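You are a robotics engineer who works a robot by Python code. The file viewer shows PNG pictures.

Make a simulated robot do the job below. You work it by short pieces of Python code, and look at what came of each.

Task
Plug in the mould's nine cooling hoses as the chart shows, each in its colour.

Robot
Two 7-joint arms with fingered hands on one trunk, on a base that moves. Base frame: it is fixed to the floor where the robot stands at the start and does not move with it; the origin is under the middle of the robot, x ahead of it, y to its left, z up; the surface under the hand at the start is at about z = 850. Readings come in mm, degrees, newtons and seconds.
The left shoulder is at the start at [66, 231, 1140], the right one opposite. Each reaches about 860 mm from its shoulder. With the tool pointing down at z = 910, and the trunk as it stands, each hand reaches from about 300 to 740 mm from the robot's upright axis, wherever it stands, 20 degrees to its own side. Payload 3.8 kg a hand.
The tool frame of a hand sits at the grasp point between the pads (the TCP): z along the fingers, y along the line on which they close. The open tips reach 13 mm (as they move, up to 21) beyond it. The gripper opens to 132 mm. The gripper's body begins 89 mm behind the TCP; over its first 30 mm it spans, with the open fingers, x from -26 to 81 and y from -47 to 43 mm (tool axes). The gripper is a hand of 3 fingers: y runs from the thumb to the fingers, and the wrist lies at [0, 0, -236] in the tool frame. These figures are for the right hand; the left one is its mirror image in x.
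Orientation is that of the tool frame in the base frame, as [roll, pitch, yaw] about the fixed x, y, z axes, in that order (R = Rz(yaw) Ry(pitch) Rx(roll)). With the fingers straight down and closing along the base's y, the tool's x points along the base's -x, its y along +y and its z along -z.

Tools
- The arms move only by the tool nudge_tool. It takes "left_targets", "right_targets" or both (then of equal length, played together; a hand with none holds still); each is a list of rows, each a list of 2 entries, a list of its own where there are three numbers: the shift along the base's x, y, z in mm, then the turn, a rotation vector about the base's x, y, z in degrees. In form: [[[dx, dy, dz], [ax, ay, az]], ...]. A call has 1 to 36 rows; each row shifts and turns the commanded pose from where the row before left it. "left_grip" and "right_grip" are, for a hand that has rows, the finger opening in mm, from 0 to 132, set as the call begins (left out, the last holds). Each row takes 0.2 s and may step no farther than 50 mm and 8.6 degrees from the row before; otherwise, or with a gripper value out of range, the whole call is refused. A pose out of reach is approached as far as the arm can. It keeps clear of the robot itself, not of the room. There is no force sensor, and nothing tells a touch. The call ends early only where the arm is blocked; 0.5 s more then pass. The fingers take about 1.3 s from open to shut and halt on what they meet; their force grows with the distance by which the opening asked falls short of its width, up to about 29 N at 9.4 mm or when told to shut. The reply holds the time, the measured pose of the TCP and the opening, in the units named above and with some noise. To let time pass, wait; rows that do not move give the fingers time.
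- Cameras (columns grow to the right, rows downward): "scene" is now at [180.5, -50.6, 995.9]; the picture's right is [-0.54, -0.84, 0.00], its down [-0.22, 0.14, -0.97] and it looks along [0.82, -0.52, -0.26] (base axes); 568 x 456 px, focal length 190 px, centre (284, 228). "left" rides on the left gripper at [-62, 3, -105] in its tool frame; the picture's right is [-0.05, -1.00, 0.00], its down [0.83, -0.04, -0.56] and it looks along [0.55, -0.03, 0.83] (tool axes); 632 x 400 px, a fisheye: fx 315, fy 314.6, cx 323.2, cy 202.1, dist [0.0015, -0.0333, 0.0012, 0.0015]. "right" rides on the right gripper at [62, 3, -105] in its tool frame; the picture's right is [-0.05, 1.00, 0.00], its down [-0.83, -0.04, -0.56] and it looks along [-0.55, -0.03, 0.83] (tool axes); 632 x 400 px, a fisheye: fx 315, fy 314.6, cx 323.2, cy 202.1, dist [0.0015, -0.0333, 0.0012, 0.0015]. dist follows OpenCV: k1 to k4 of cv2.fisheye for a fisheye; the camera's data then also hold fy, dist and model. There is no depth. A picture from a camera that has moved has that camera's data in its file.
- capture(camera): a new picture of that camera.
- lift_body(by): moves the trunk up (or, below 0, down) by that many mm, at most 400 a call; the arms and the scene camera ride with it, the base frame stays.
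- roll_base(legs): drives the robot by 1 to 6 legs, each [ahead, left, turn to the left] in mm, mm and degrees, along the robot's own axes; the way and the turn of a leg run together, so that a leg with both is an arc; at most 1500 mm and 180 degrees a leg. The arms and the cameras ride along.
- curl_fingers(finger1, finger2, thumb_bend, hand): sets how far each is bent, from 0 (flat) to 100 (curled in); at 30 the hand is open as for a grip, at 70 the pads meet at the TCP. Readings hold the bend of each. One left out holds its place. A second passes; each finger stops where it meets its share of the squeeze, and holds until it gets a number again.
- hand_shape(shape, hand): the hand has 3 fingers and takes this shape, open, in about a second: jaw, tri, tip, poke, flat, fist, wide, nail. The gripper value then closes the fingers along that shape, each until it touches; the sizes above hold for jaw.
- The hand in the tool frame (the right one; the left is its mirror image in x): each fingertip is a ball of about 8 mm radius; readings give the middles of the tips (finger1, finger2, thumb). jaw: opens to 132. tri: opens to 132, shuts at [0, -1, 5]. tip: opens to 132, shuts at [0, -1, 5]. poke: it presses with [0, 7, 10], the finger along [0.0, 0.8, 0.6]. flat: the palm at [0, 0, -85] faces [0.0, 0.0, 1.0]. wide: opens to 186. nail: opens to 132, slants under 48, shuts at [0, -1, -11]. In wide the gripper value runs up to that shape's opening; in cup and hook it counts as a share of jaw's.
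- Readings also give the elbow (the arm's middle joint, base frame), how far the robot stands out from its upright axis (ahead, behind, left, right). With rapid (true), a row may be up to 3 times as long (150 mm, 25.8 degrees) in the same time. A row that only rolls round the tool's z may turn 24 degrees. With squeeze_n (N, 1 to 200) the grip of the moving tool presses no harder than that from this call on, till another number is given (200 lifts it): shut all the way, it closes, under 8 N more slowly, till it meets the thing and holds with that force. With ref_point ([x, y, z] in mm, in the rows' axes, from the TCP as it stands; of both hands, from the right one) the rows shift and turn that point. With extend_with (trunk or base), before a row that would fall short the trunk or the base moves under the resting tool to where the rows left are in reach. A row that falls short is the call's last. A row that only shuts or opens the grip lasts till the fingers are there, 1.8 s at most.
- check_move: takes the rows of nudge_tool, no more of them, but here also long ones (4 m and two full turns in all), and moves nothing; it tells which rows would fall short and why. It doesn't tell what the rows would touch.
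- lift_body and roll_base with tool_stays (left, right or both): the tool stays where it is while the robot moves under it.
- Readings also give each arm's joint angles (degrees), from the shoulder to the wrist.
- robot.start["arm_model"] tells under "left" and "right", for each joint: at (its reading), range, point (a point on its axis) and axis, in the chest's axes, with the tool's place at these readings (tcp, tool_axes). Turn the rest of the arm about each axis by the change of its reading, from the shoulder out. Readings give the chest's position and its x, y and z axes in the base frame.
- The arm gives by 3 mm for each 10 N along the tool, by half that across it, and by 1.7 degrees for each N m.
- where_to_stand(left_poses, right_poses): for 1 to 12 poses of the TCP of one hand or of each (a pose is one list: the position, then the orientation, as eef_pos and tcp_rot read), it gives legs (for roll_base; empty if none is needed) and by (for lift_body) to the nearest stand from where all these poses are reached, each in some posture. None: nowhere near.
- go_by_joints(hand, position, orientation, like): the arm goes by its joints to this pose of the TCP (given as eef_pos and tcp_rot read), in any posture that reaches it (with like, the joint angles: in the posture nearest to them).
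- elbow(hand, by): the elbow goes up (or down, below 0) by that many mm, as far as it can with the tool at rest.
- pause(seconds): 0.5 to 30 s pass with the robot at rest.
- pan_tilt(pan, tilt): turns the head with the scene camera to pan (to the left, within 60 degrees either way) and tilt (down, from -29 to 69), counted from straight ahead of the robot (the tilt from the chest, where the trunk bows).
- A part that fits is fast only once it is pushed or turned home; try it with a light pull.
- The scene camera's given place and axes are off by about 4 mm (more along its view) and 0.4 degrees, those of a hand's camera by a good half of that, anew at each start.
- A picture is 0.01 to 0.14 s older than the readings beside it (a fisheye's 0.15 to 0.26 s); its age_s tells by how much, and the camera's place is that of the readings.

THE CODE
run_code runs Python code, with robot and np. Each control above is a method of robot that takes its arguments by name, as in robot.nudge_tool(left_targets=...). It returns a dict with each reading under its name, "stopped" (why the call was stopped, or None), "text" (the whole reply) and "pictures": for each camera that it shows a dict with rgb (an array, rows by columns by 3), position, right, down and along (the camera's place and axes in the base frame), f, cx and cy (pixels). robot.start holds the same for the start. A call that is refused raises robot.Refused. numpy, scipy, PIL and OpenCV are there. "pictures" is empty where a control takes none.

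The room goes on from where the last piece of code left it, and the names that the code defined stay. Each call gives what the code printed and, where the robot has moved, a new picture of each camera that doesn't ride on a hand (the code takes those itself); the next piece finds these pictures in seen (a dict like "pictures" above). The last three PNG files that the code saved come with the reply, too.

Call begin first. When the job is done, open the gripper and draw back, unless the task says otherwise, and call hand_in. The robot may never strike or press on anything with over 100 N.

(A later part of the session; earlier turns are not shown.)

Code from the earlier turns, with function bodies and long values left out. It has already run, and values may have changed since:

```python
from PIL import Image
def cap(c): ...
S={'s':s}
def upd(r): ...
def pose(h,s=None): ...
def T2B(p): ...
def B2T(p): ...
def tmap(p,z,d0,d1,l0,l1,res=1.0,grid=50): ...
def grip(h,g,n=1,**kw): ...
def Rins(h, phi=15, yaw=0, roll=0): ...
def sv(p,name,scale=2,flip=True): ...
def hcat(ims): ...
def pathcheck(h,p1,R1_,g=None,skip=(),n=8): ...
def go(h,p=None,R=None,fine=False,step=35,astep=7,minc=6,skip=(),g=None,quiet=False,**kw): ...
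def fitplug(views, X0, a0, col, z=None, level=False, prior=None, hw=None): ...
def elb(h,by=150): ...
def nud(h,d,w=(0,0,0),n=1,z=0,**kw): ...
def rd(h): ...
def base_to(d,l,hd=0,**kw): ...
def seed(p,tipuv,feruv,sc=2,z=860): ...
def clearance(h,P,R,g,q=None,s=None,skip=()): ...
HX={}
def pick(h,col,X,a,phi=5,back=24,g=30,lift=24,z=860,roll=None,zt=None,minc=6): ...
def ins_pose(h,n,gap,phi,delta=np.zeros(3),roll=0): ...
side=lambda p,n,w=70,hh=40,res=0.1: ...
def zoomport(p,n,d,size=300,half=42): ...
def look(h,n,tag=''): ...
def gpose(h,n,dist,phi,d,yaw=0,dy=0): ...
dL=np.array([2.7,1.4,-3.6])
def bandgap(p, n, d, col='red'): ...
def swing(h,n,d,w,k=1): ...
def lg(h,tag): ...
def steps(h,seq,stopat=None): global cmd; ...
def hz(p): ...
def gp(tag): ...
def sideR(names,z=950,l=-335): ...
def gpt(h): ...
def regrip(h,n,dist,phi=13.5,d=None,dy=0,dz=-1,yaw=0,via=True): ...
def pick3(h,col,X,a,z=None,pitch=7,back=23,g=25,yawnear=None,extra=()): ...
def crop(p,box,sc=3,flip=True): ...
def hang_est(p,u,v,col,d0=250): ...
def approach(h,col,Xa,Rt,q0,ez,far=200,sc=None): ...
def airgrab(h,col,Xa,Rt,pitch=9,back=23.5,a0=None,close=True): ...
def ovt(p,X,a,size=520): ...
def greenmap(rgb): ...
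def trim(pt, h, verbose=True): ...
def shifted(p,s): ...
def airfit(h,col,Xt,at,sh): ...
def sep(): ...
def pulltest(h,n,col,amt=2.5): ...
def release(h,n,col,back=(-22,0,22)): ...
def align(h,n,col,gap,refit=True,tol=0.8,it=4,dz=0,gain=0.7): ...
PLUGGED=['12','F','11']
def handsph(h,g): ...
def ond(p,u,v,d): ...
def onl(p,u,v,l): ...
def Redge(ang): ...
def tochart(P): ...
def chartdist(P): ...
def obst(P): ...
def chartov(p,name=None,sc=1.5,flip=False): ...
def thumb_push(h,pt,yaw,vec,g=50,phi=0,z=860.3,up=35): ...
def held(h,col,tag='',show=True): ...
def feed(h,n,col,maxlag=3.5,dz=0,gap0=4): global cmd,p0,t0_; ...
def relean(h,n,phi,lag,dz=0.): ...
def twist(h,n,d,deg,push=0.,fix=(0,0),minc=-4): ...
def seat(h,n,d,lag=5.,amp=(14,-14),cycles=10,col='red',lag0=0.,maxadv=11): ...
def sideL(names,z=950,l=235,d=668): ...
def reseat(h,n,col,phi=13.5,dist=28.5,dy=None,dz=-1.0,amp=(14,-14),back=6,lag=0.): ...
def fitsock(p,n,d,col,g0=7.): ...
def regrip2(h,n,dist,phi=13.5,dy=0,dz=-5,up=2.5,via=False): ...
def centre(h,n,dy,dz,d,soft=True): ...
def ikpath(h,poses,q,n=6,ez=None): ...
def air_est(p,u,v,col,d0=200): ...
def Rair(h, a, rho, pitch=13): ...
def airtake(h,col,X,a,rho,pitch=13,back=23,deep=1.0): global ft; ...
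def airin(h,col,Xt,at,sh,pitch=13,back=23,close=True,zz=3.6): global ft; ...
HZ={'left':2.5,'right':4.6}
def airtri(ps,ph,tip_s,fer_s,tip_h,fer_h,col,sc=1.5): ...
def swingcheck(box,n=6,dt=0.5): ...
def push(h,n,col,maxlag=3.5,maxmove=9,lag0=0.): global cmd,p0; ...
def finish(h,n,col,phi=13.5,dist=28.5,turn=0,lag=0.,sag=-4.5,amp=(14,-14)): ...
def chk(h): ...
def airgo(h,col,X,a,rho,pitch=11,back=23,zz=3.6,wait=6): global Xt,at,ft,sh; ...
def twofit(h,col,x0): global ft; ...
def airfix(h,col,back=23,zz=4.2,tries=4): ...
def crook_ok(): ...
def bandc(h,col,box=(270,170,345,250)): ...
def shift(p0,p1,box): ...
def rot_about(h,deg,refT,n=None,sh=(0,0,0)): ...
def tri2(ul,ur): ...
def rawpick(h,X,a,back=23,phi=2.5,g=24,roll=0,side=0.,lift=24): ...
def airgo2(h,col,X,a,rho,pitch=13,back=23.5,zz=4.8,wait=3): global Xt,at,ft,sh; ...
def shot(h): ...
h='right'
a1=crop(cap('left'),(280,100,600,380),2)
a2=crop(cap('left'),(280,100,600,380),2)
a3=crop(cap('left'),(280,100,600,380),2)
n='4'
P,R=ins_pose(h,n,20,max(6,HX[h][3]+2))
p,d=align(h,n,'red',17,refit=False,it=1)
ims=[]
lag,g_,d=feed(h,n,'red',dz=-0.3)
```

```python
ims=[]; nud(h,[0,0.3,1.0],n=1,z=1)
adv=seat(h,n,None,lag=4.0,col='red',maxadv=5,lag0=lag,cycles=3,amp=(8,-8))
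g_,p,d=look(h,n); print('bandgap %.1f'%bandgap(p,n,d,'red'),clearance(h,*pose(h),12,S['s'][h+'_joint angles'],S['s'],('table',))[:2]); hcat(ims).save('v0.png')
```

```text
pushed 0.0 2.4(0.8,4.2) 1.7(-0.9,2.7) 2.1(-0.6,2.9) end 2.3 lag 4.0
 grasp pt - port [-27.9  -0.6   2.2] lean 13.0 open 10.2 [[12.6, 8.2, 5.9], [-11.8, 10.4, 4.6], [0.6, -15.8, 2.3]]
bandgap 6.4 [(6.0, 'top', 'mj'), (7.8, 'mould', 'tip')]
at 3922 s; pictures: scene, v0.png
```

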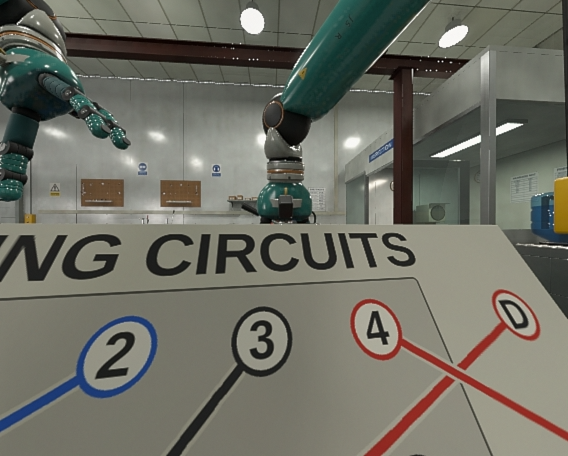

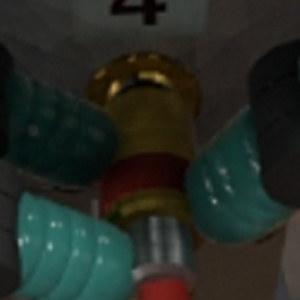

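```python
ims=[]; b=finish(h,n,'red',phi=15.5,dist=29.5,lag=0.7); hcat(ims).save('v0.png')
```

```text
open grasp pt - port [-39.2   2.7  11.6] lean 12.9 open 26.8 [[11.9, 21.6, 4.7], [-12.4, 21.6, 4.8], [0.1, -21.5, 4.2]]
bandgap 6.4
soft grasp pt - port [-30.2  -0.8  -5.1] lean 15.5 open 12.4 [[11.7, 9.9, 5.0], [-12.0, 13.9, 5.6], [0.1, -16.3, 4.0]]
gripped grasp pt - port [-30.2  -0.9  -5.4] lean 15.5 open 12.0 [[11.7, 9.3, 3.9], [-11.5, 12.8, 5.0], [0.2, -14.9, 3.1]]
centred [-30.    0.7  -2.2]
level grasp pt - port [-30.9   1.9  -1.7] lean 15.4 open 11.9 [[11.7, 8.4, 3.7], [-11.9, 13.4, 5.8], [-0.8, -14.4, 3.1]]
TROUBLE 10.4
pushed 0.5 0.6(-0.2,-0.6) 2.6(0.2,-0.3) 2.5(-0.6,0.1) 4.1(0.3,-1.0) 5.1(-0.6,-0.7) 6.0(-0.6,-1.9) 6.1(-0.8,-3.7) 8.2(-2.7,-3.7) 8.1(0.4,-3.6) 8.3(-2.9,-6.4) end 8.4 lag 4.8
 grasp pt - port [-22.4  -0.9  -8.9] lean 15.2 open 9.9 [[12.4, 1.8, 2.1], [-11.3, 11.7, 5.3], [-0.1, -11.7, 2.1]]
bandgap -3.4 [(2.7, 'mould', 'tip'), (4.4, 'top', 'mj')]
at 3966 s; pictures: scene, v0.png
```

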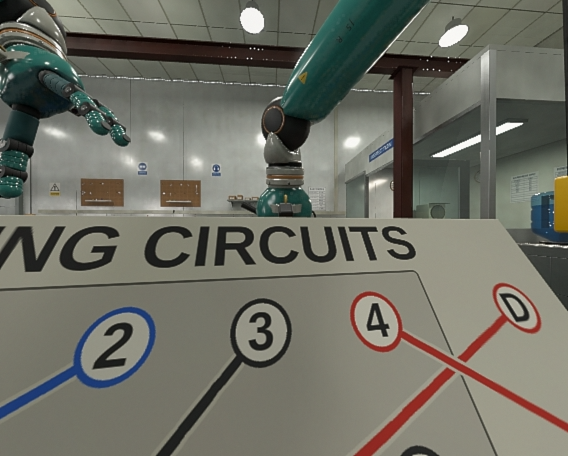

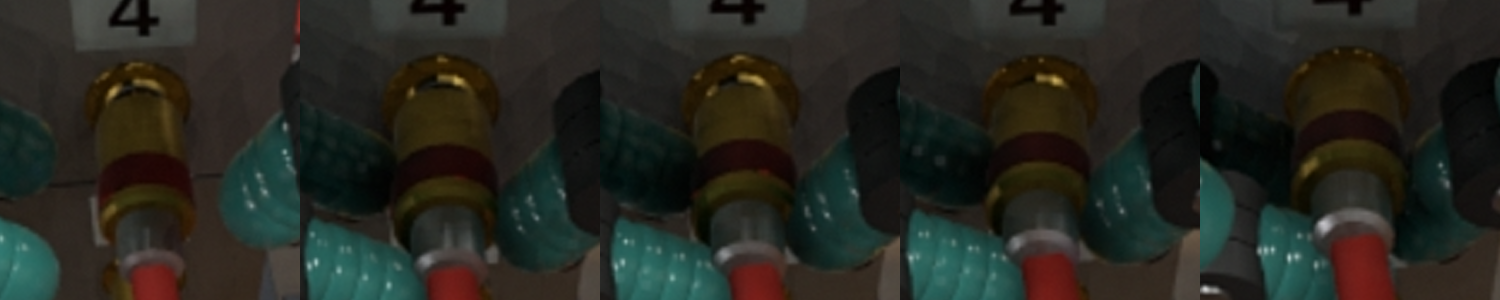

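```python
ims=[]; grip(h,27,n=4); nud(h,[-3,0,6],n=2)
p,d=regrip2(h,n,23.5,phi=15.5,dy=0,dz=-2.3,up=0); print('bandgap %.1f'%bandgap(p,n,d,'red'))
g0=gpt(h); nud(h,[3.5,0,0],n=2,z=2); print('push moved %.1f'%(gpt(h)-g0)[0]); nud(h,[-3.0,0,0],n=2,z=1)
pulltest(h,n,'red'); p=release(h,n,'red'); PLUGGED.append('4'); hcat(ims).save('v0.png')
nud(h,[-12,-8,45],n=3); go(h,np.array([620,-250,1180.]),Rins(h,10,30),step=30)
go(h,np.array([650,-330,1090.]),Rins(h,20,80),step=20,g=50); go(h,np.array([668,-335,1010.]),Rins(h,25,85),step=15,minc=3); upd(robot.pause(seconds=0.7)); pr=cap(h)
hcat([side(pr,n_,70,40,0.13) for n_ in ['4','D','E']]).save('v1.png'); sv(pr,'r.png',1.5)
```

```text
soft grasp pt - port [-23.   -0.1  -2.4] lean 15.5 open 13.5 [[11.7, 9.1, 5.4], [-11.8, 14.1, 5.5], [0.0, -17.0, 2.3]]
gripped grasp pt - port [-22.9  -0.2  -2.6] lean 15.5 open 12.5 [[11.7, 7.7, 4.7], [-12.2, 13.0, 5.0], [-0.1, -15.6, 2.2]]
bandgap -0.7
push moved 0.6
pull: moved 0.2 of 2.5 bandgap -0.8
released: bandgap -0.1
right T [ 620.4 -247.7 1183.5] err [0.4 2.3 3.5] ang 0.4 q [ 146   58 -120   91  -46   73  105] open 29.2 clr (93.6, 'top', 'tip') path 32.9
right T [ 649.4 -328.8 1088.6] err [-0.6  1.2 -1.4] ang 0.1 q [ 119   71 -109   87  -47   68   39] open 50.4 clr (67.9, 'red', 'tip') path 59.5
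right T [ 666.2 -333.5 1009.3] err [-1.8  1.5 -0.7] ang 0.4 q [ 108   69 -108   84  -44   60   25] open 50.4 clr (66.7, 'red', 'tip') path 67.4
at 3994 s; pictures: scene, v0.png, v1.png, r.png
```

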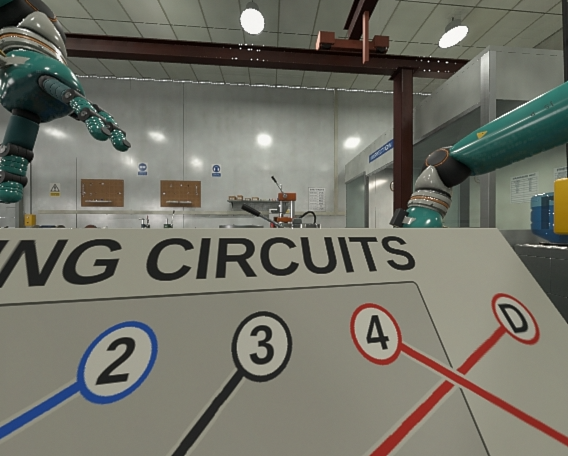

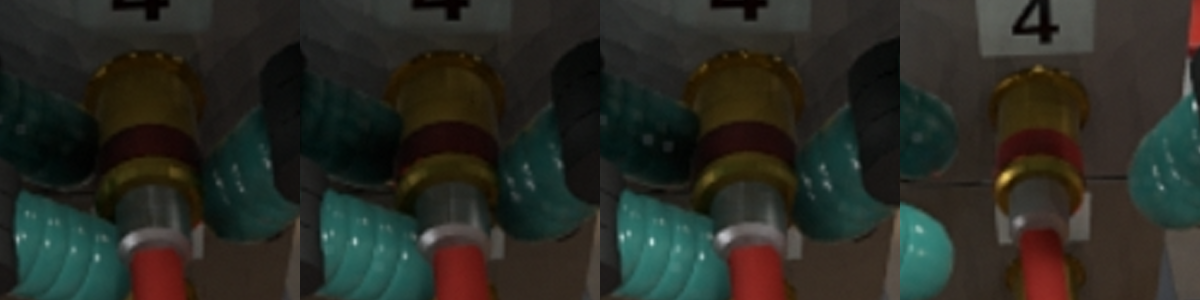

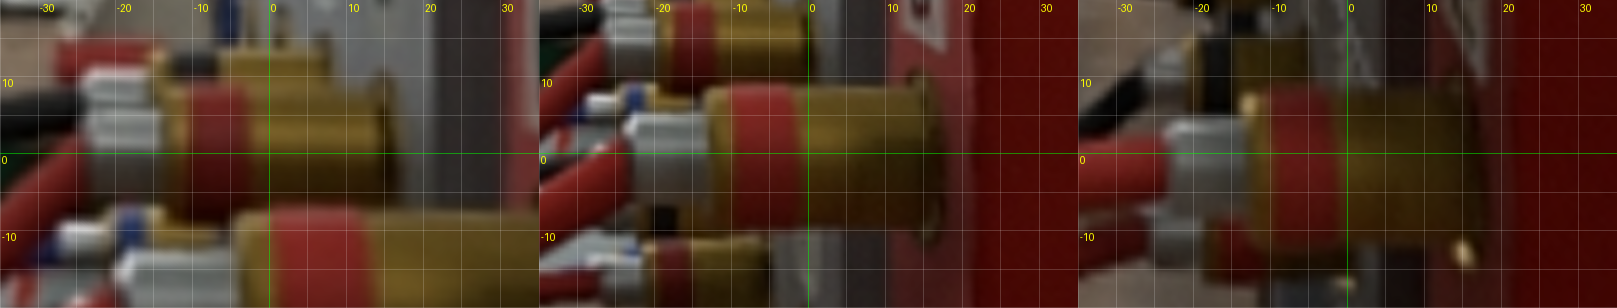

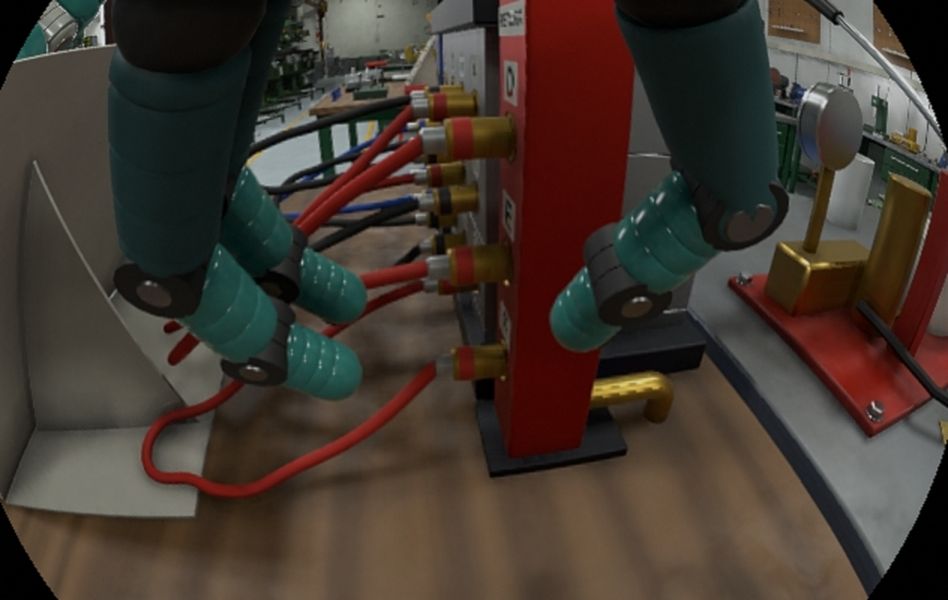

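```python
go(h,np.array([680,-325,1020.]),Rins(h,25,88),step=10,minc=3); upd(robot.pause(seconds=0.7)); pr=cap(h)
a1=hcat([side(pr,n_,70,30,0.12) for n_ in ['4','8','12']]); a2=hcat([side(pr,n_,70,30,0.12) for n_ in ['3','7','D']])
Image.fromarray(np.vstack([np.array(a1),np.array(a2)])).save('v0.png')
```

```text
right T [ 682.5 -323.9 1020.7] err [2.5 1.1 0.7] ang 0.3 q [ 107   65 -106   77  -42   64   21] open 50.4 clr (55.4, 'red', 'tip') path 56.5
at 3995 s; pictures: scene, v0.png
```

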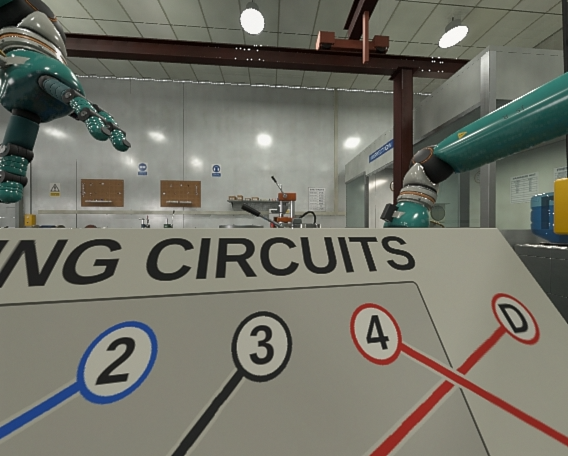

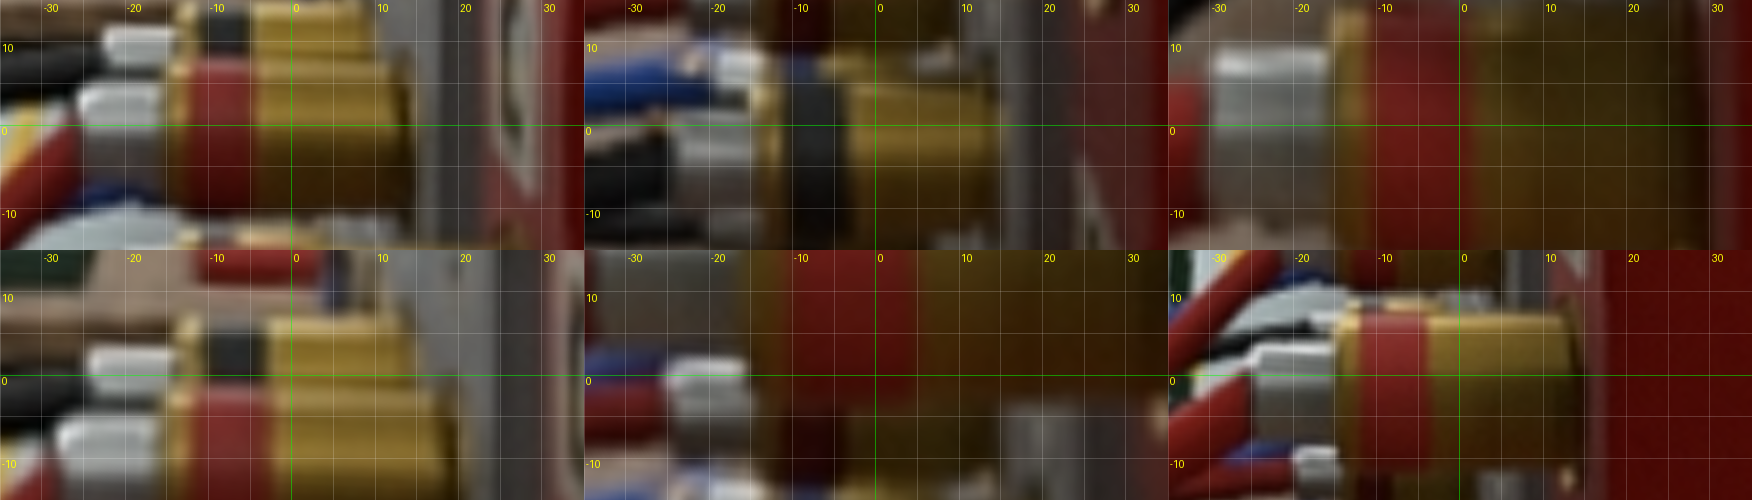

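```python
go(h,np.array([640,-320,1120.]),Rins(h,15,50),step=25,g=27); go(h,np.array([630,-170,1130.]),Rins(h,15.5,0),step=25)
P,R=gpose(h,n,24.5,15.5,np.zeros(3)); go(h,P+[-22,-5,50],R,step=25); elb(h,80); go(h,P+[-8,0,10],R,step=12)
ims=[]; p,d=regrip2(h,n,24.5,phi=15.5,dy=0,dz=-1.8,up=0); print('bandgap %.1f'%bandgap(p,n,d,'red'))
adv=seat(h,n,None,lag=5.5,col='red',maxadv=3.0,lag0=0.0,cycles=5,amp=(12,-12))
g_,p,d=look(h,n); print('bandgap %.1f'%bandgap(p,n,d,'red'),clearance(h,*pose(h),12,S['s'][h+'_joint angles'],S['s'],('table',))[:2]); p=release(h,n,'red'); hcat(ims).save('v0.png')
```

```text
right T [ 637.4 -324.5 1118.2] err [-2.6 -4.5 -1.8] ang 0.2 q [ 133   70 -119   95  -52   64   77] open 26.1 clr (77.3, 'red', 'tip') path 57.7
right T [ 633.1 -168.8 1133.2] err [3.1 1.2 3.2] ang 0.2 q [ 146   41 -126   92  -48   58  146] open 26.7 clr (42.5, 'top', 'tip') path 44.4
right T [ 654.2 -144.1 1089.5] err [-0.   1.4 -0.9] ang 0.2 q [ 140   35 -126   88  -50   54  147] open 26.7 clr (17.9, 'top', 'tip') path 17.8
right elbow [ 363.8 -279.3 1452.8] q [ 151   24 -146   87  -22   44  129] None
right T [ 666.4 -142.7 1050.1] err [-1.9 -2.2 -0.3] ang 0.1 q [ 144   24 -143   86  -30   42  135] open 26.7 clr (7.3, 'plug4', 'tip') path 8.1
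soft grasp pt - port [-24.3  -0.6  -2.5] lean 15.4 open 10.6 [[11.6, 11.2, 4.5], [-12.3, 13.6, 5.1], [-0.3, -16.3, 3.2]]
gripped grasp pt - port [-24.3  -0.6  -2.7] lean 15.4 open 11.0 [[12.3, 10.7, 4.8], [-12.3, 13.6, 5.1], [0.3, -13.8, 3.2]]
bandgap -0.7
pushed 0.3 0.4(0.6,1.3) 1.9(-0.5,0.1) 2.0(1.3,0.5) 2.2(0.6,-0.2) 2.0(0.3,-0.0) end 2.1 lag 5.6
 grasp pt - port [-22.1  -0.5  -1.9] lean 15.3 open 10.8 [[11.7, 10.9, 5.1], [-11.8, 12.6, 5.2], [0.3, -13.8, 3.2]]
bandgap -2.4 [(-2.4, 'plug4', 'tip'), (2.2, 'mould', 'tip')]
released: bandgap -1.5
at 4029 s; pictures: scene, v0.png
```

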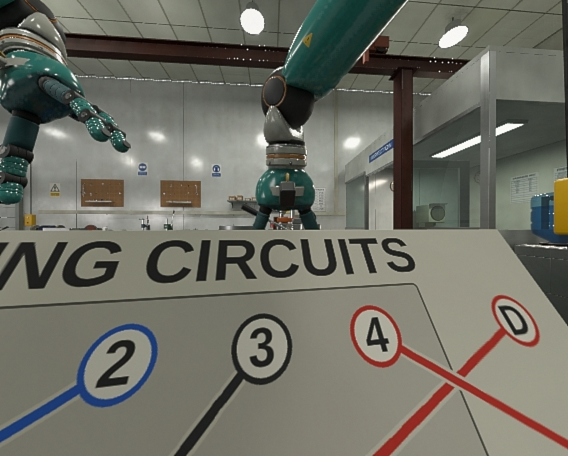

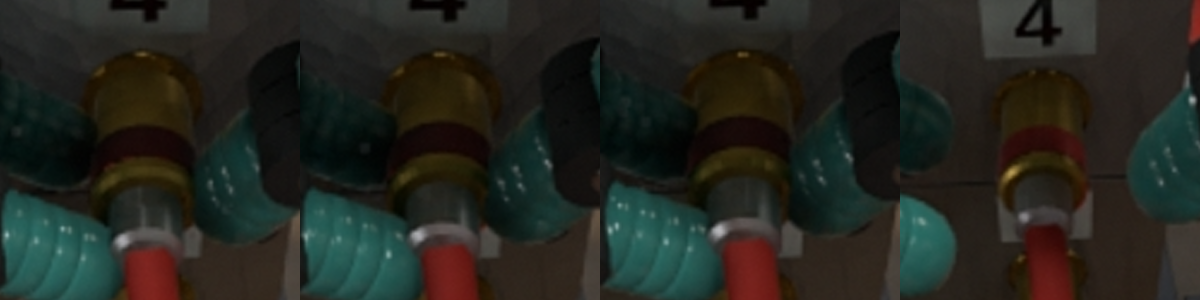

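```python
nud(h,[-10,0,35],n=3); n='3'
P,R=gpose(h,n,24.5,16.5,np.zeros(3)); go(h,P+[-28,0,58],R,step=20,g=26); elb(h,80); go(h,P+[-8,0,10],R,step=12,minc=2)
ims=[]; PLUGGED.remove('3'); p,d=regrip2(h,n,24.5,phi=16.5,dy=-0.8,dz=-1.8,up=0); print('bandgap %.1f'%bandgap(p,n,d,'black'))
adv=seat(h,n,None,lag=5.5,col='black',maxadv=3.0,lag0=0.0,cycles=5,amp=(12,-12))
g_,p,d=look(h,n); print('bandgap %.1f'%bandgap(p,n,d,'black'),clearance(h,*pose(h),12,S['s'][h+'_joint angles'],S['s'],('table',))[:2]); p=release(h,n,'black'); PLUGGED.append('3'); hcat(ims).save('v0.png')
```

```text
right T [ 647.3  -80.2 1097.9] err [-0.9  0.3 -0.5] ang 0.1 q [ 144   24 -128   80  -41   54  147] open 26.3 clr (24.7, 'top', 'tip') path 23.9
right elbow [ 349.8 -227.9 1445.8] q [ 152   14 -146   80  -14   47  130] None
right T [ 668.6  -78.4 1051. ] err [0.4 2.1 0.6] ang 0.2 q [ 144   14 -142   77  -24   45  136] open 26.3 clr (6.3, 'plug3', 'tip') path 7.9
soft grasp pt - port [-23.4   2.1  -2.3] lean 16.5 open 12.3 [[11.9, 9.9, 5.2], [-11.7, 13.9, 5.5], [-1.0, -17.5, 4.1]]
gripped grasp pt - port [-23.3   2.4  -2.4] lean 16.5 open 11.3 [[12.5, 8.5, 5.0], [-11.4, 12.9, 4.3], [0.4, -16.7, 4.1]]
bandgap -2.3
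pushed -0.2 0.6(-2.1,0.4) 0.1(-1.7,0.4) 1.0(-1.0,-0.1) 1.5(-1.4,0.5) 0.8(-0.9,-0.0) end -0.2 lag 7.2
 grasp pt - port [-23.9   1.8  -1.1] lean 16.4 open 12.0 [[12.5, 8.5, 5.0], [-11.4, 12.9, 4.3], [-0.3, -15.6, 2.6]]
bandgap -3.3 [(4.3, 'mould', 'tip'), (5.7, 'top', 'mj')]
no sockets
released: bandgap -1.7
at 4060 s; pictures: scene, v0.png
```

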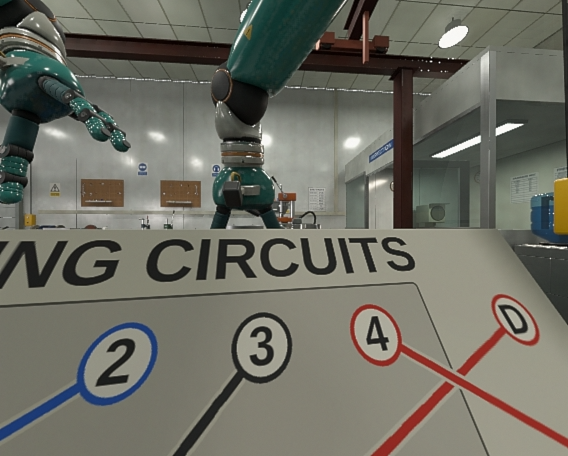

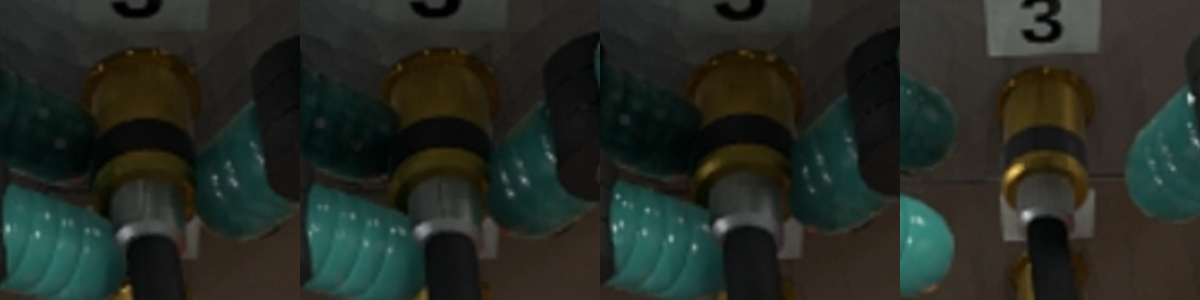

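```python
nud(h,[-12,0,45],n=3); go(h,np.array([590,-280,1260.]),Rins(h,10,0),step=35,g=30)
go('left',np.array([600,150,1200.]),Rins('left',5,-5),g=30,quiet=True)
base_to(136,-30,0)
go('left',np.array([620,225,1080.]),Rins('left',0,-10)); elb('left',100)
go('left',np.array([620,225,960.]),Rins('left',0,-10),step=20); upd(robot.pause(seconds=0.6)); pl=cap('left'); sv(pl,'l.png',2)
```

```text
right T [ 592.1 -280.6 1259.6] err [ 2.1 -0.6 -0.4] ang 0.3 q [ 150   61 -118   88  -48   85  134] open 29.5 clr (164.2, 'chart', 'tip') path 37.6
base [133.9 -36.2   0.9] None
left T [ 619.7  223.2 1083.6] err [-0.3 -1.8  3.6] ang 0.2 q [ 130   64 -122   90  -54   73  115] open 29.3 clr (71.4, 'blue', 'dj') path 71.2
left elbow [ 359.7  325.2 1428.9] q [ 140   55 -142   89  -39   64  105] None
left T [619.2 224.1 959.1] err [-0.8 -0.9 -0.9] ang 0.2 q [ 118   60 -125   94  -61   58  119] open 29.3 clr (50.0, 'plugB', 'md') path 50.4
at 4072 s; pictures: scene, l.png
```

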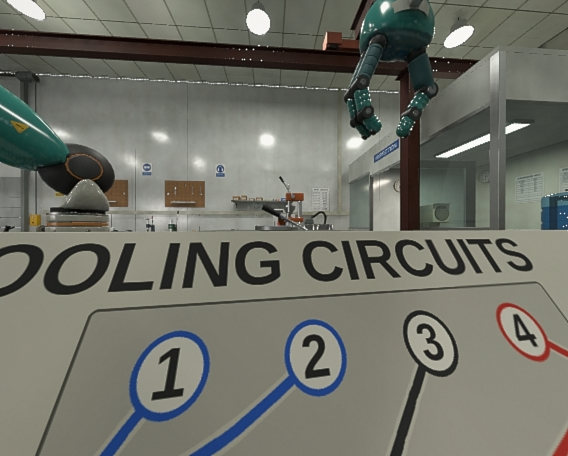

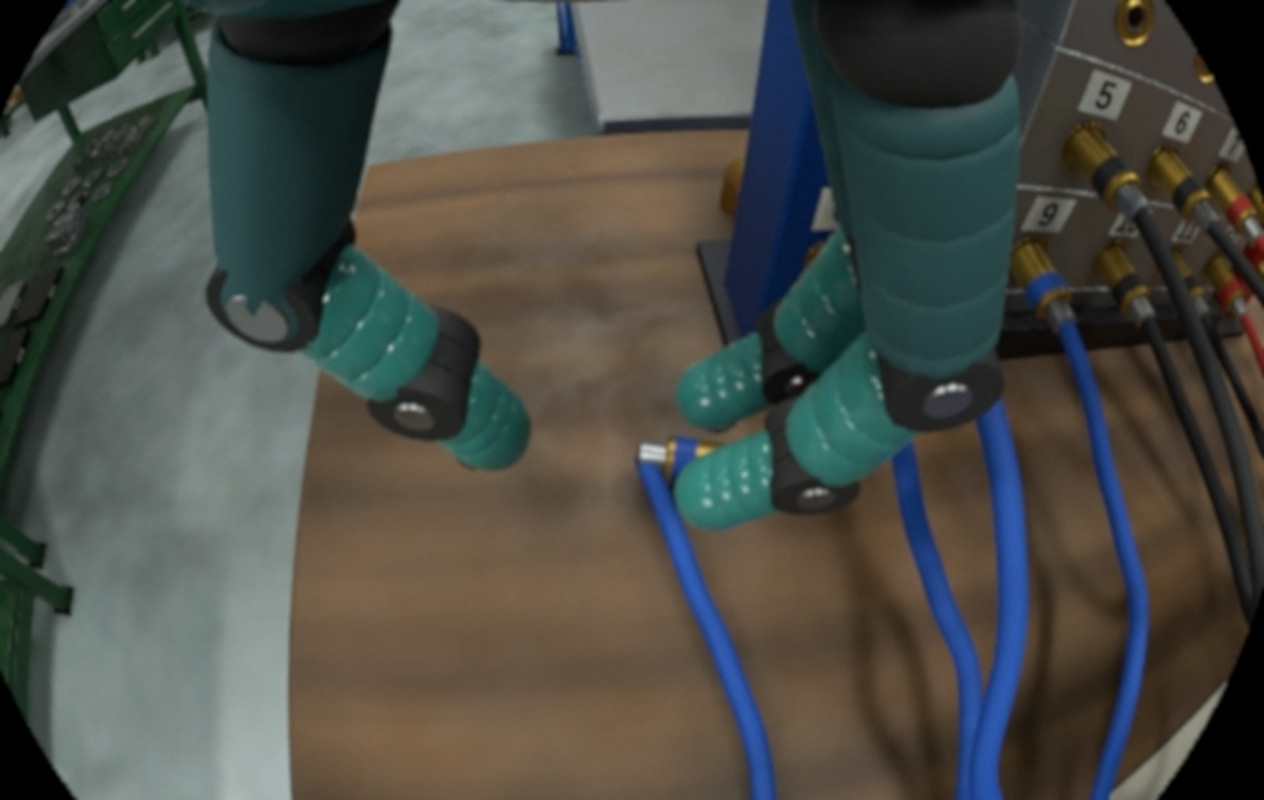

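```python
h='left'; go(h,np.array([610,215,985.]),Rins(h,0,-25),step=20,g=80); upd(robot.pause(seconds=0.8)); pl=cap(h)
tmap(pl,859,440,740,40,330,res=0.4).save('m.png')
```

```text
left T [608.8 214.6 984. ] err [-1.2 -0.4 -1. ] ang 0.2 q [ 120   62 -122   97  -61   62  106] open 78.6 clr (62.6, 'plugB', 'tip') path 43.2
at 4074 s; pictures: scene, m.png
```

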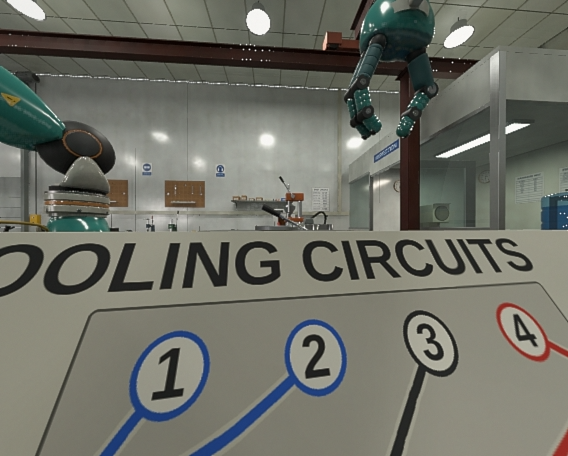

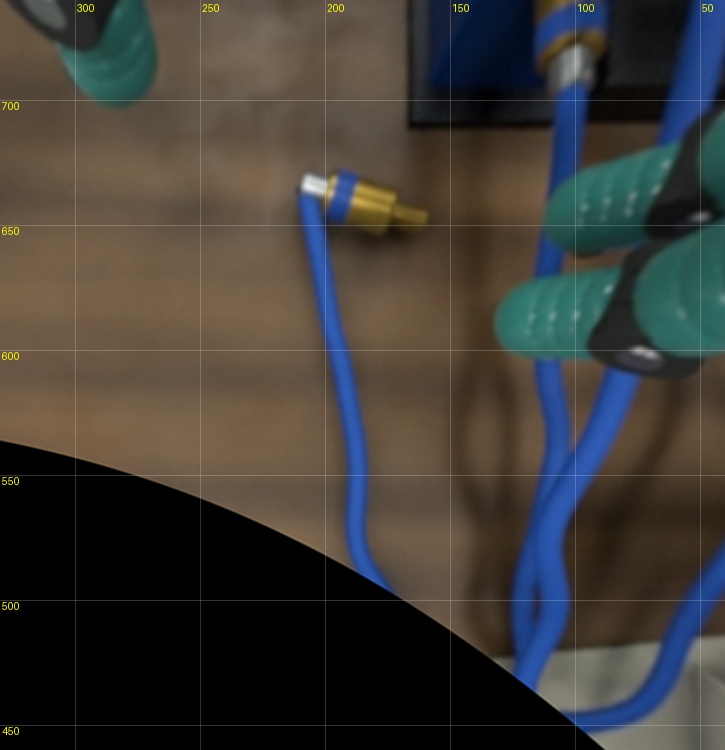

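```python
R=Rins(h,1,10); P=np.array([615,197.,865.5])
print(pathcheck(h,T2B(P),R,22,('table',),n=4))
go(h,P+[0,10,70],R,g=22,step=15,skip=('table',),quiet=True); elb(h,60); go(h,P+[0,0,20],R,step=10,skip=('table',),fine=True,quiet=True); im=[crop(cap(h),(216,130,396,310),2)]
go(h,P,R,step=6,fine=True,skip=('table',),minc=2); im.append(crop(cap(h),(216,130,396,310),2))
grip(h,0,n=7,squeeze_n=6); rd(h); im.append(crop(cap(h),(216,130,396,310),2)); hcat(im).save('v0.png')
```

```text
(23.4, 'plugC', 'mj', np.float64(1.0))
left elbow [ 416.5  293.6 1375.5] q [ 129   47 -147   95  -42   42  130] None
left T [613.9 196.3 864. ] err [-1.1 -0.7 -1.5] ang 0.2 q [ 113   49 -133   94  -62   43  144] open 21.2 clr (24.3, 'plugC', 'mj') path 23.2
left [616.  197.  865.9] [-179.9, -1.0, -10.8] open 0.3 [[-12.5, 7.7, 6.2], [12.2, 8.0, 5.9], [-0.6, -11.9, 5.0]]
at 4087 s; pictures: scene, v0.png
```

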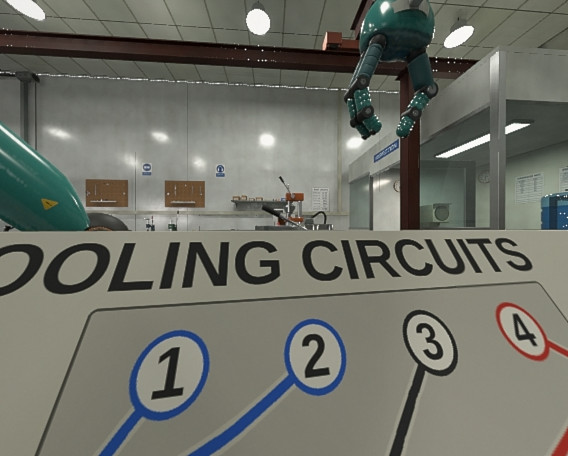

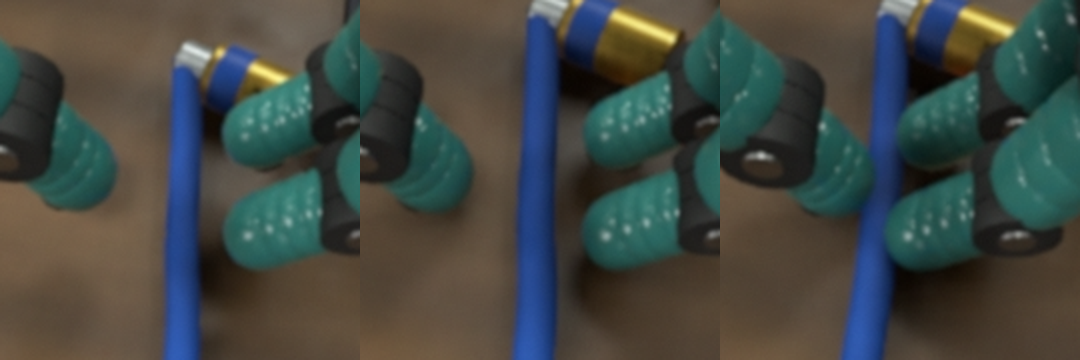

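```python
nud(h,[-70,42,0.5],[0,0,-18],n=14,z=1); im=[crop(cap(h),(216,100,396,280),2)]
grip(h,26,n=4,squeeze_n=200); nud(h,[15,0,85],n=6,z=3); pl=cap(h); sv(pl,'l.png',2); hcat(im).save('v0.png')
```

```text
at 4094 s; pictures: scene, l.png, v0.png
```

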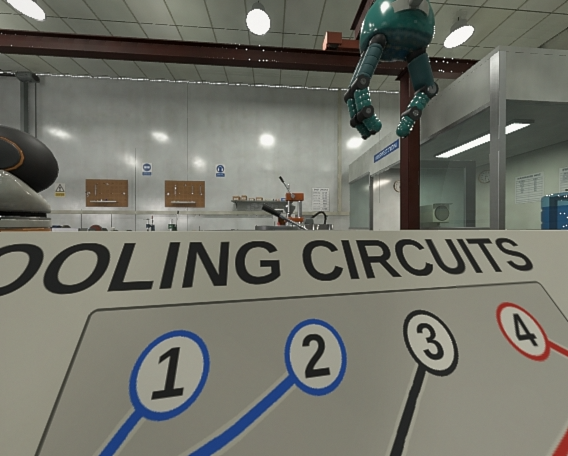

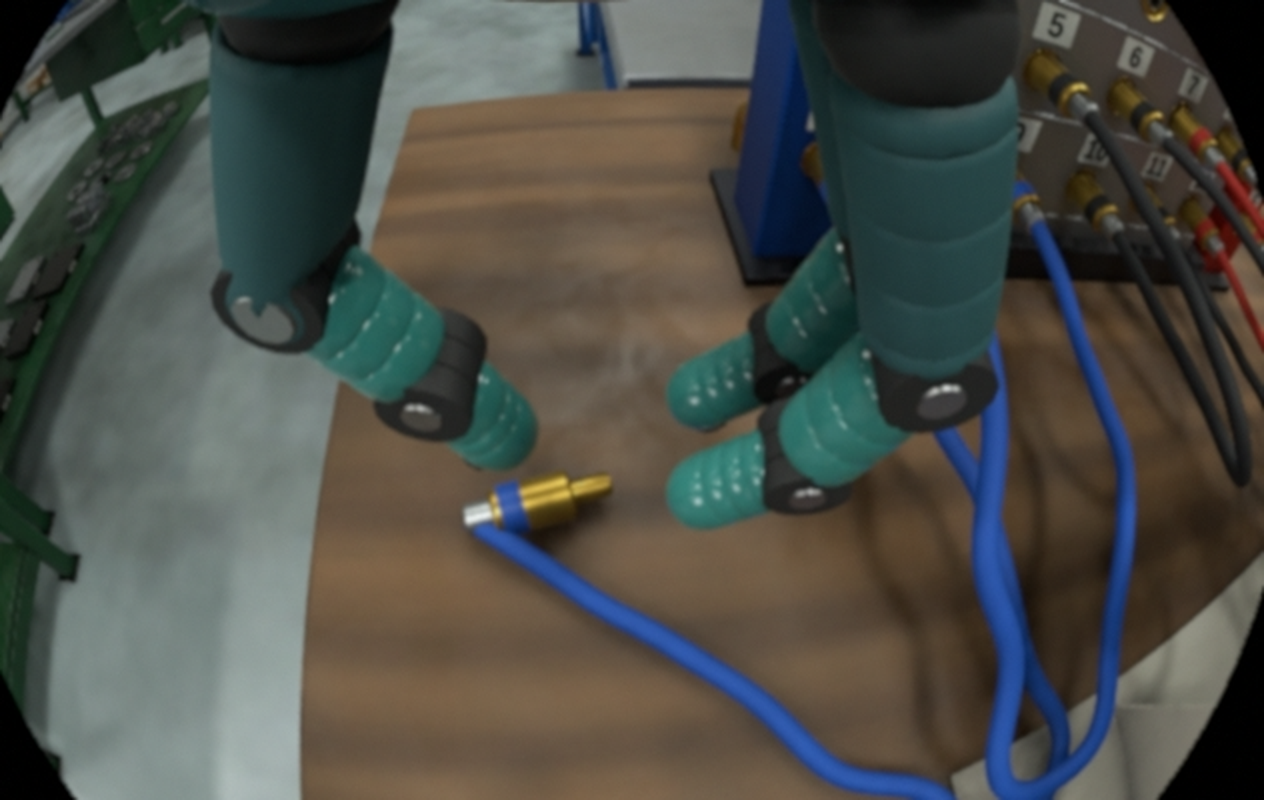

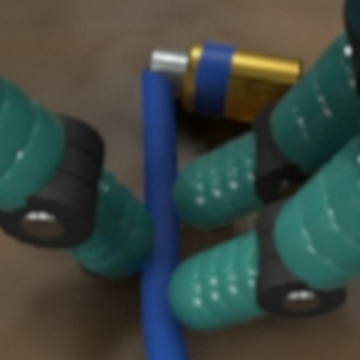

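```python
X,a,f=fitplug([pl],*seed(pl,(611,483),(466,517),2),'blue',level=True,z=860); print(B2T(X),B2T(a)*100,f, 'ferrule end',B2T(X-36*a))
tmap(pl,859,440,700,100,350,res=0.45).save('m.png')
```

```text
[592.5 249.5 860. ] [ 18.1 -98.4   0. ] -10.643601161604888 ferrule end [586. 285. 860.]
at 4094 s; pictures: m.png
```

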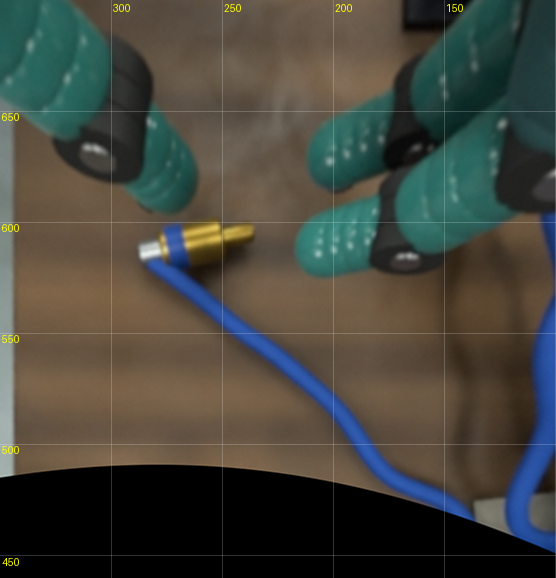

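```python
R=Rins(h,0,0); grip(h,36,n=4); ft=np.array(S['s'][h+'_fingertips']); off=B2T(R@ft[2]); low=(B2T(ft@R.T))[:,2].min()
def tp(pt,z=860.8): return np.array([pt[0]-off[0],pt[1]-off[1],z-low])
go(h,tp((576,240.5))+[0,0,25],R,fine=True,skip=('table',),quiet=True); im=[cap(h)]
go(h,tp((576,240.5)),R,step=8,fine=True,skip=('table',),minc=2); im.append(cap(h))
path=[(576,240.5),(590,241),(603,244),(613,250),(621,258),(627,268),(630,280)]
for p0_,p1_ in zip(path[:-1],path[1:]): nud(h,[p1_[0]-p0_[0],p1_[1]-p0_[1],0],n=3)
im.append(cap(h)); nud(h,[0,-4,0]); nud(h,[-35,25,85],n=6,z=3); pl=cap(h); sv(pl,'l.png',2)
hcat([crop(q_,(166,110,466,330),1) for q_ in im]).save('v0.png')
```

```text
left T [575.9 213.8 866.2] err [-0.1  0.7  0.7] ang 0.2 q [ 108   60 -123  104  -76   49  143] open 36.1 clr (34.1, 'table', 'md') path 33.5
at 4112 s; pictures: scene, l.png, v0.png
```

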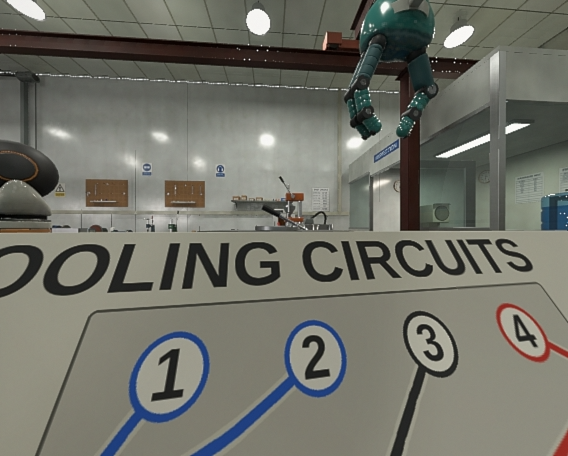

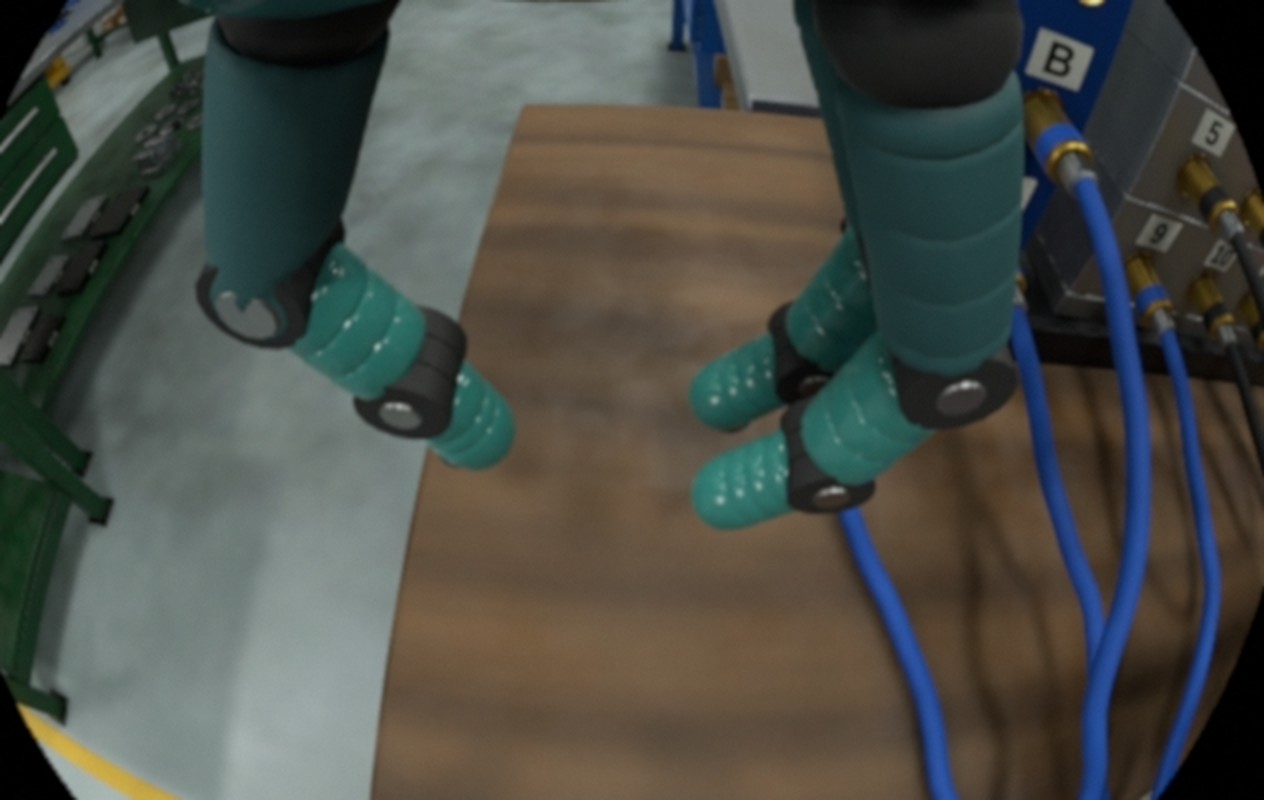

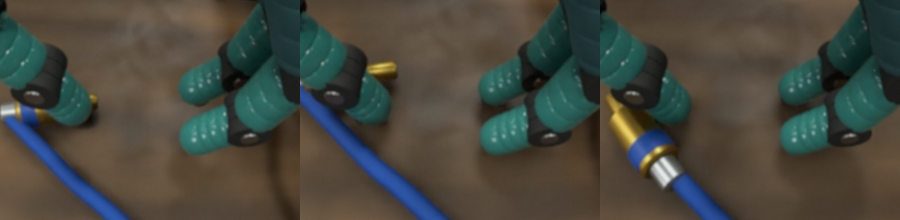

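```python
go(h,np.array([610,225,960.]),Rins(h,0,0),step=15,g=50); upd(robot.pause(seconds=1.0)); pl=cap(h); sv(pl,'l.png',2)
```

```text
left T [608.9 224.8 961.9] err [-1.1 -0.2  1.9] ang 0.4 q [ 116   64 -120   97  -65   61  132] open 49.5 clr (50.3, 'plugB', 'dj') path 49.2
at 4115 s; pictures: scene, l.png
```

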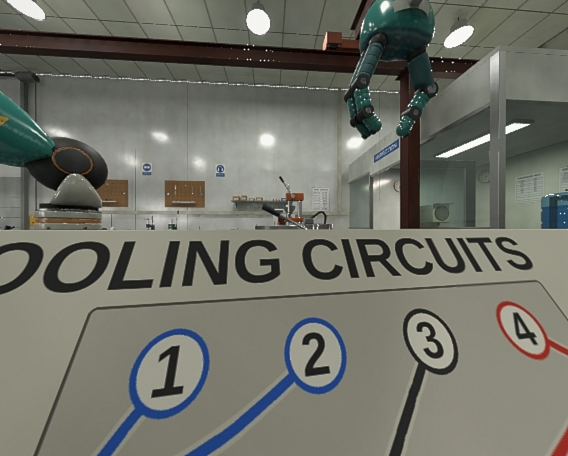

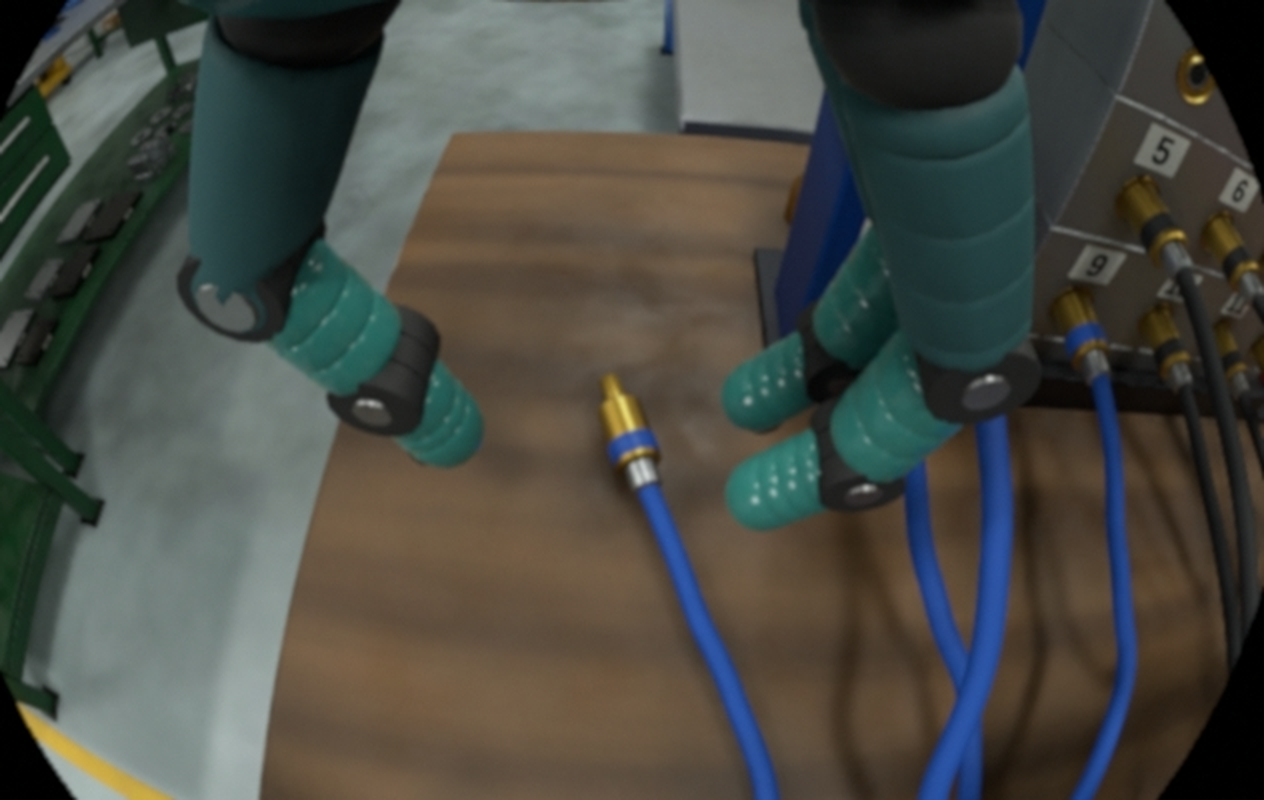

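```python
X,a,f=fitplug([pl],*seed(pl,(608,376),(645,486),2),'blue',level=True,z=860); print(B2T(X),B2T(a)*100,f)
upd(robot.pause(seconds=3)); pl=cap(h); X,a,f=fitplug([pl],X,a,'blue',level=True,z=860); print(B2T(X),B2T(a)*100,f)
HZ[h]=5.0; ims=[]
pick(h,'blue',X,a,phi=3,back=23.5,g=25,roll=-1.5)
```

```text
[679.3 228.3 860. ] [93.9 34.5  0. ] -7.055849897901981
[679.3 228.3 860. ] [93.9 34.4  0. ] -7.093842893411489
plug [679.1 228.  860. ] [94.2 33.7  0. ] -12.7
aim [657.1 219.7 865.2] 19.7 -1.5
left T [657.1 220.3 869.2] err [ 0.   0.5 -0. ] ang 0.3 q [ 105   53 -122   85  -68   50  149] open 25.5 clr (21.4, 'blue', 'mj') path 21.2
tips z [860.5 862.3 861.1]
pressed tips z [858.7 860.5 860.5]
left [659.1 219.9 864.8] [178.3, -2.9, -0.9] open 14.2 [[-12.1, 10.4, 3.2], [11.9, 12.0, 5.5], [0.1, -16.2, 3.4]]
left [657.9 218.4 884.7] [178.3, -3.0, -0.9] open 14.1 [[-12.1, 10.4, 3.2], [11.9, 12.0, 5.5], [0.1, -16.2, 3.4]]
left in hand: back 24.6 y -4.9 z 5.6 pitch 4.2 yaw -3.3 f -14.0
at 4138 s; pictures: scene, v0.png
```

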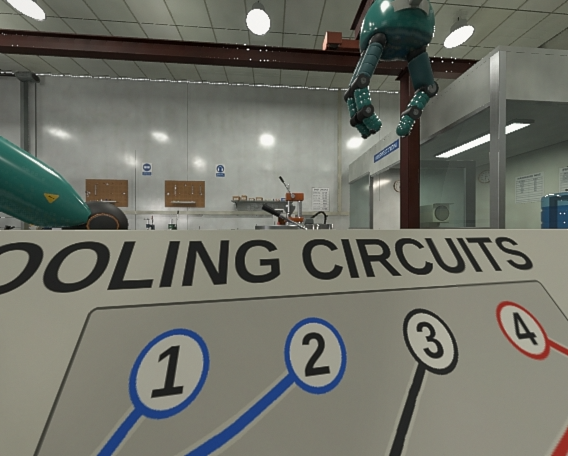

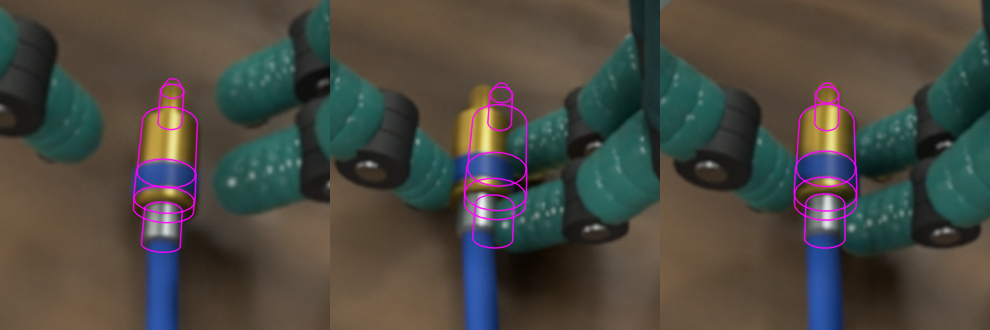

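```python
n='1'; ims=[]
go(h,np.array([630,215,1085.]),Rins(h,8,0),step=20); chk(h)
go(h,np.array([630,45,1075.]),Rins(h,8,0),step=20); elb(h,80); held(h,'blue')
P,R=ins_pose(h,n,20,max(6,HX[h][3]+2.5),dL+[0,0,1.5]); print(P); go(h,P,R,step=10,fine=True); x_b=HX[h].copy(); held(h,'blue')
p,d=align(h,n,'blue',17,refit=False,it=1,dz=1.5); ims.append(zoomport(p,n,d,300)); hcat(ims).save('v0.png')
```

```text
left T [ 629.6  214.5 1083.1] err [-0.4 -0.5 -1.9] ang 0.3 q [ 127   67 -115   96  -64   70  132] open 14.0 clr (57.8, 'blue', 'dj') path 24.2
left T [ 630.5   45.2 1076.6] err [0.5 0.2 1.6] ang 0.3 q [ 129   45 -111   90  -60   67  149] open 14.0 clr (42.3, 'top', 'dj') path 42.8
left elbow [ 365.9  169.1 1455. ] q [ 150   29 -146   90  -21   49  124] None
left in hand: back 24.3 y -4.4 z 5.6 pitch 1.8 yaw -1.7 f -14.8
  open 14.0 [[-12.1, 10.4, 3.2], [11.9, 12.0, 5.5], [0.1, -16.2, 3.4]]
[ 644.8   36.  1036.6]
left T [ 645.4   34.5 1038.2] err [ 0.6 -1.5  1.6] ang 0.3 q [ 138   32 -135   85  -35   52  131] open 14.0 clr (30.1, 'top', 'mj') path 30.4
left in hand: back 22.5 y -5.6 z 5.8 pitch 4.1 yaw -2.1 f -13.0
  open 14.0 [[-12.1, 10.4, 3.2], [11.9, 12.0, 5.5], [0.1, -16.2, 3.4]]
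 gap 17 err [-1.4 -0.3 -2.1] axis [99.9  0.3  3.8] d [-0.   1.5 -1.7] 1
 gap 17 err [-2.1  2.5 -1.2] axis [99.9  0.3  3.8] d [-0.   1.  -1.5] 1
at 4151 s; pictures: scene, v0.png
```

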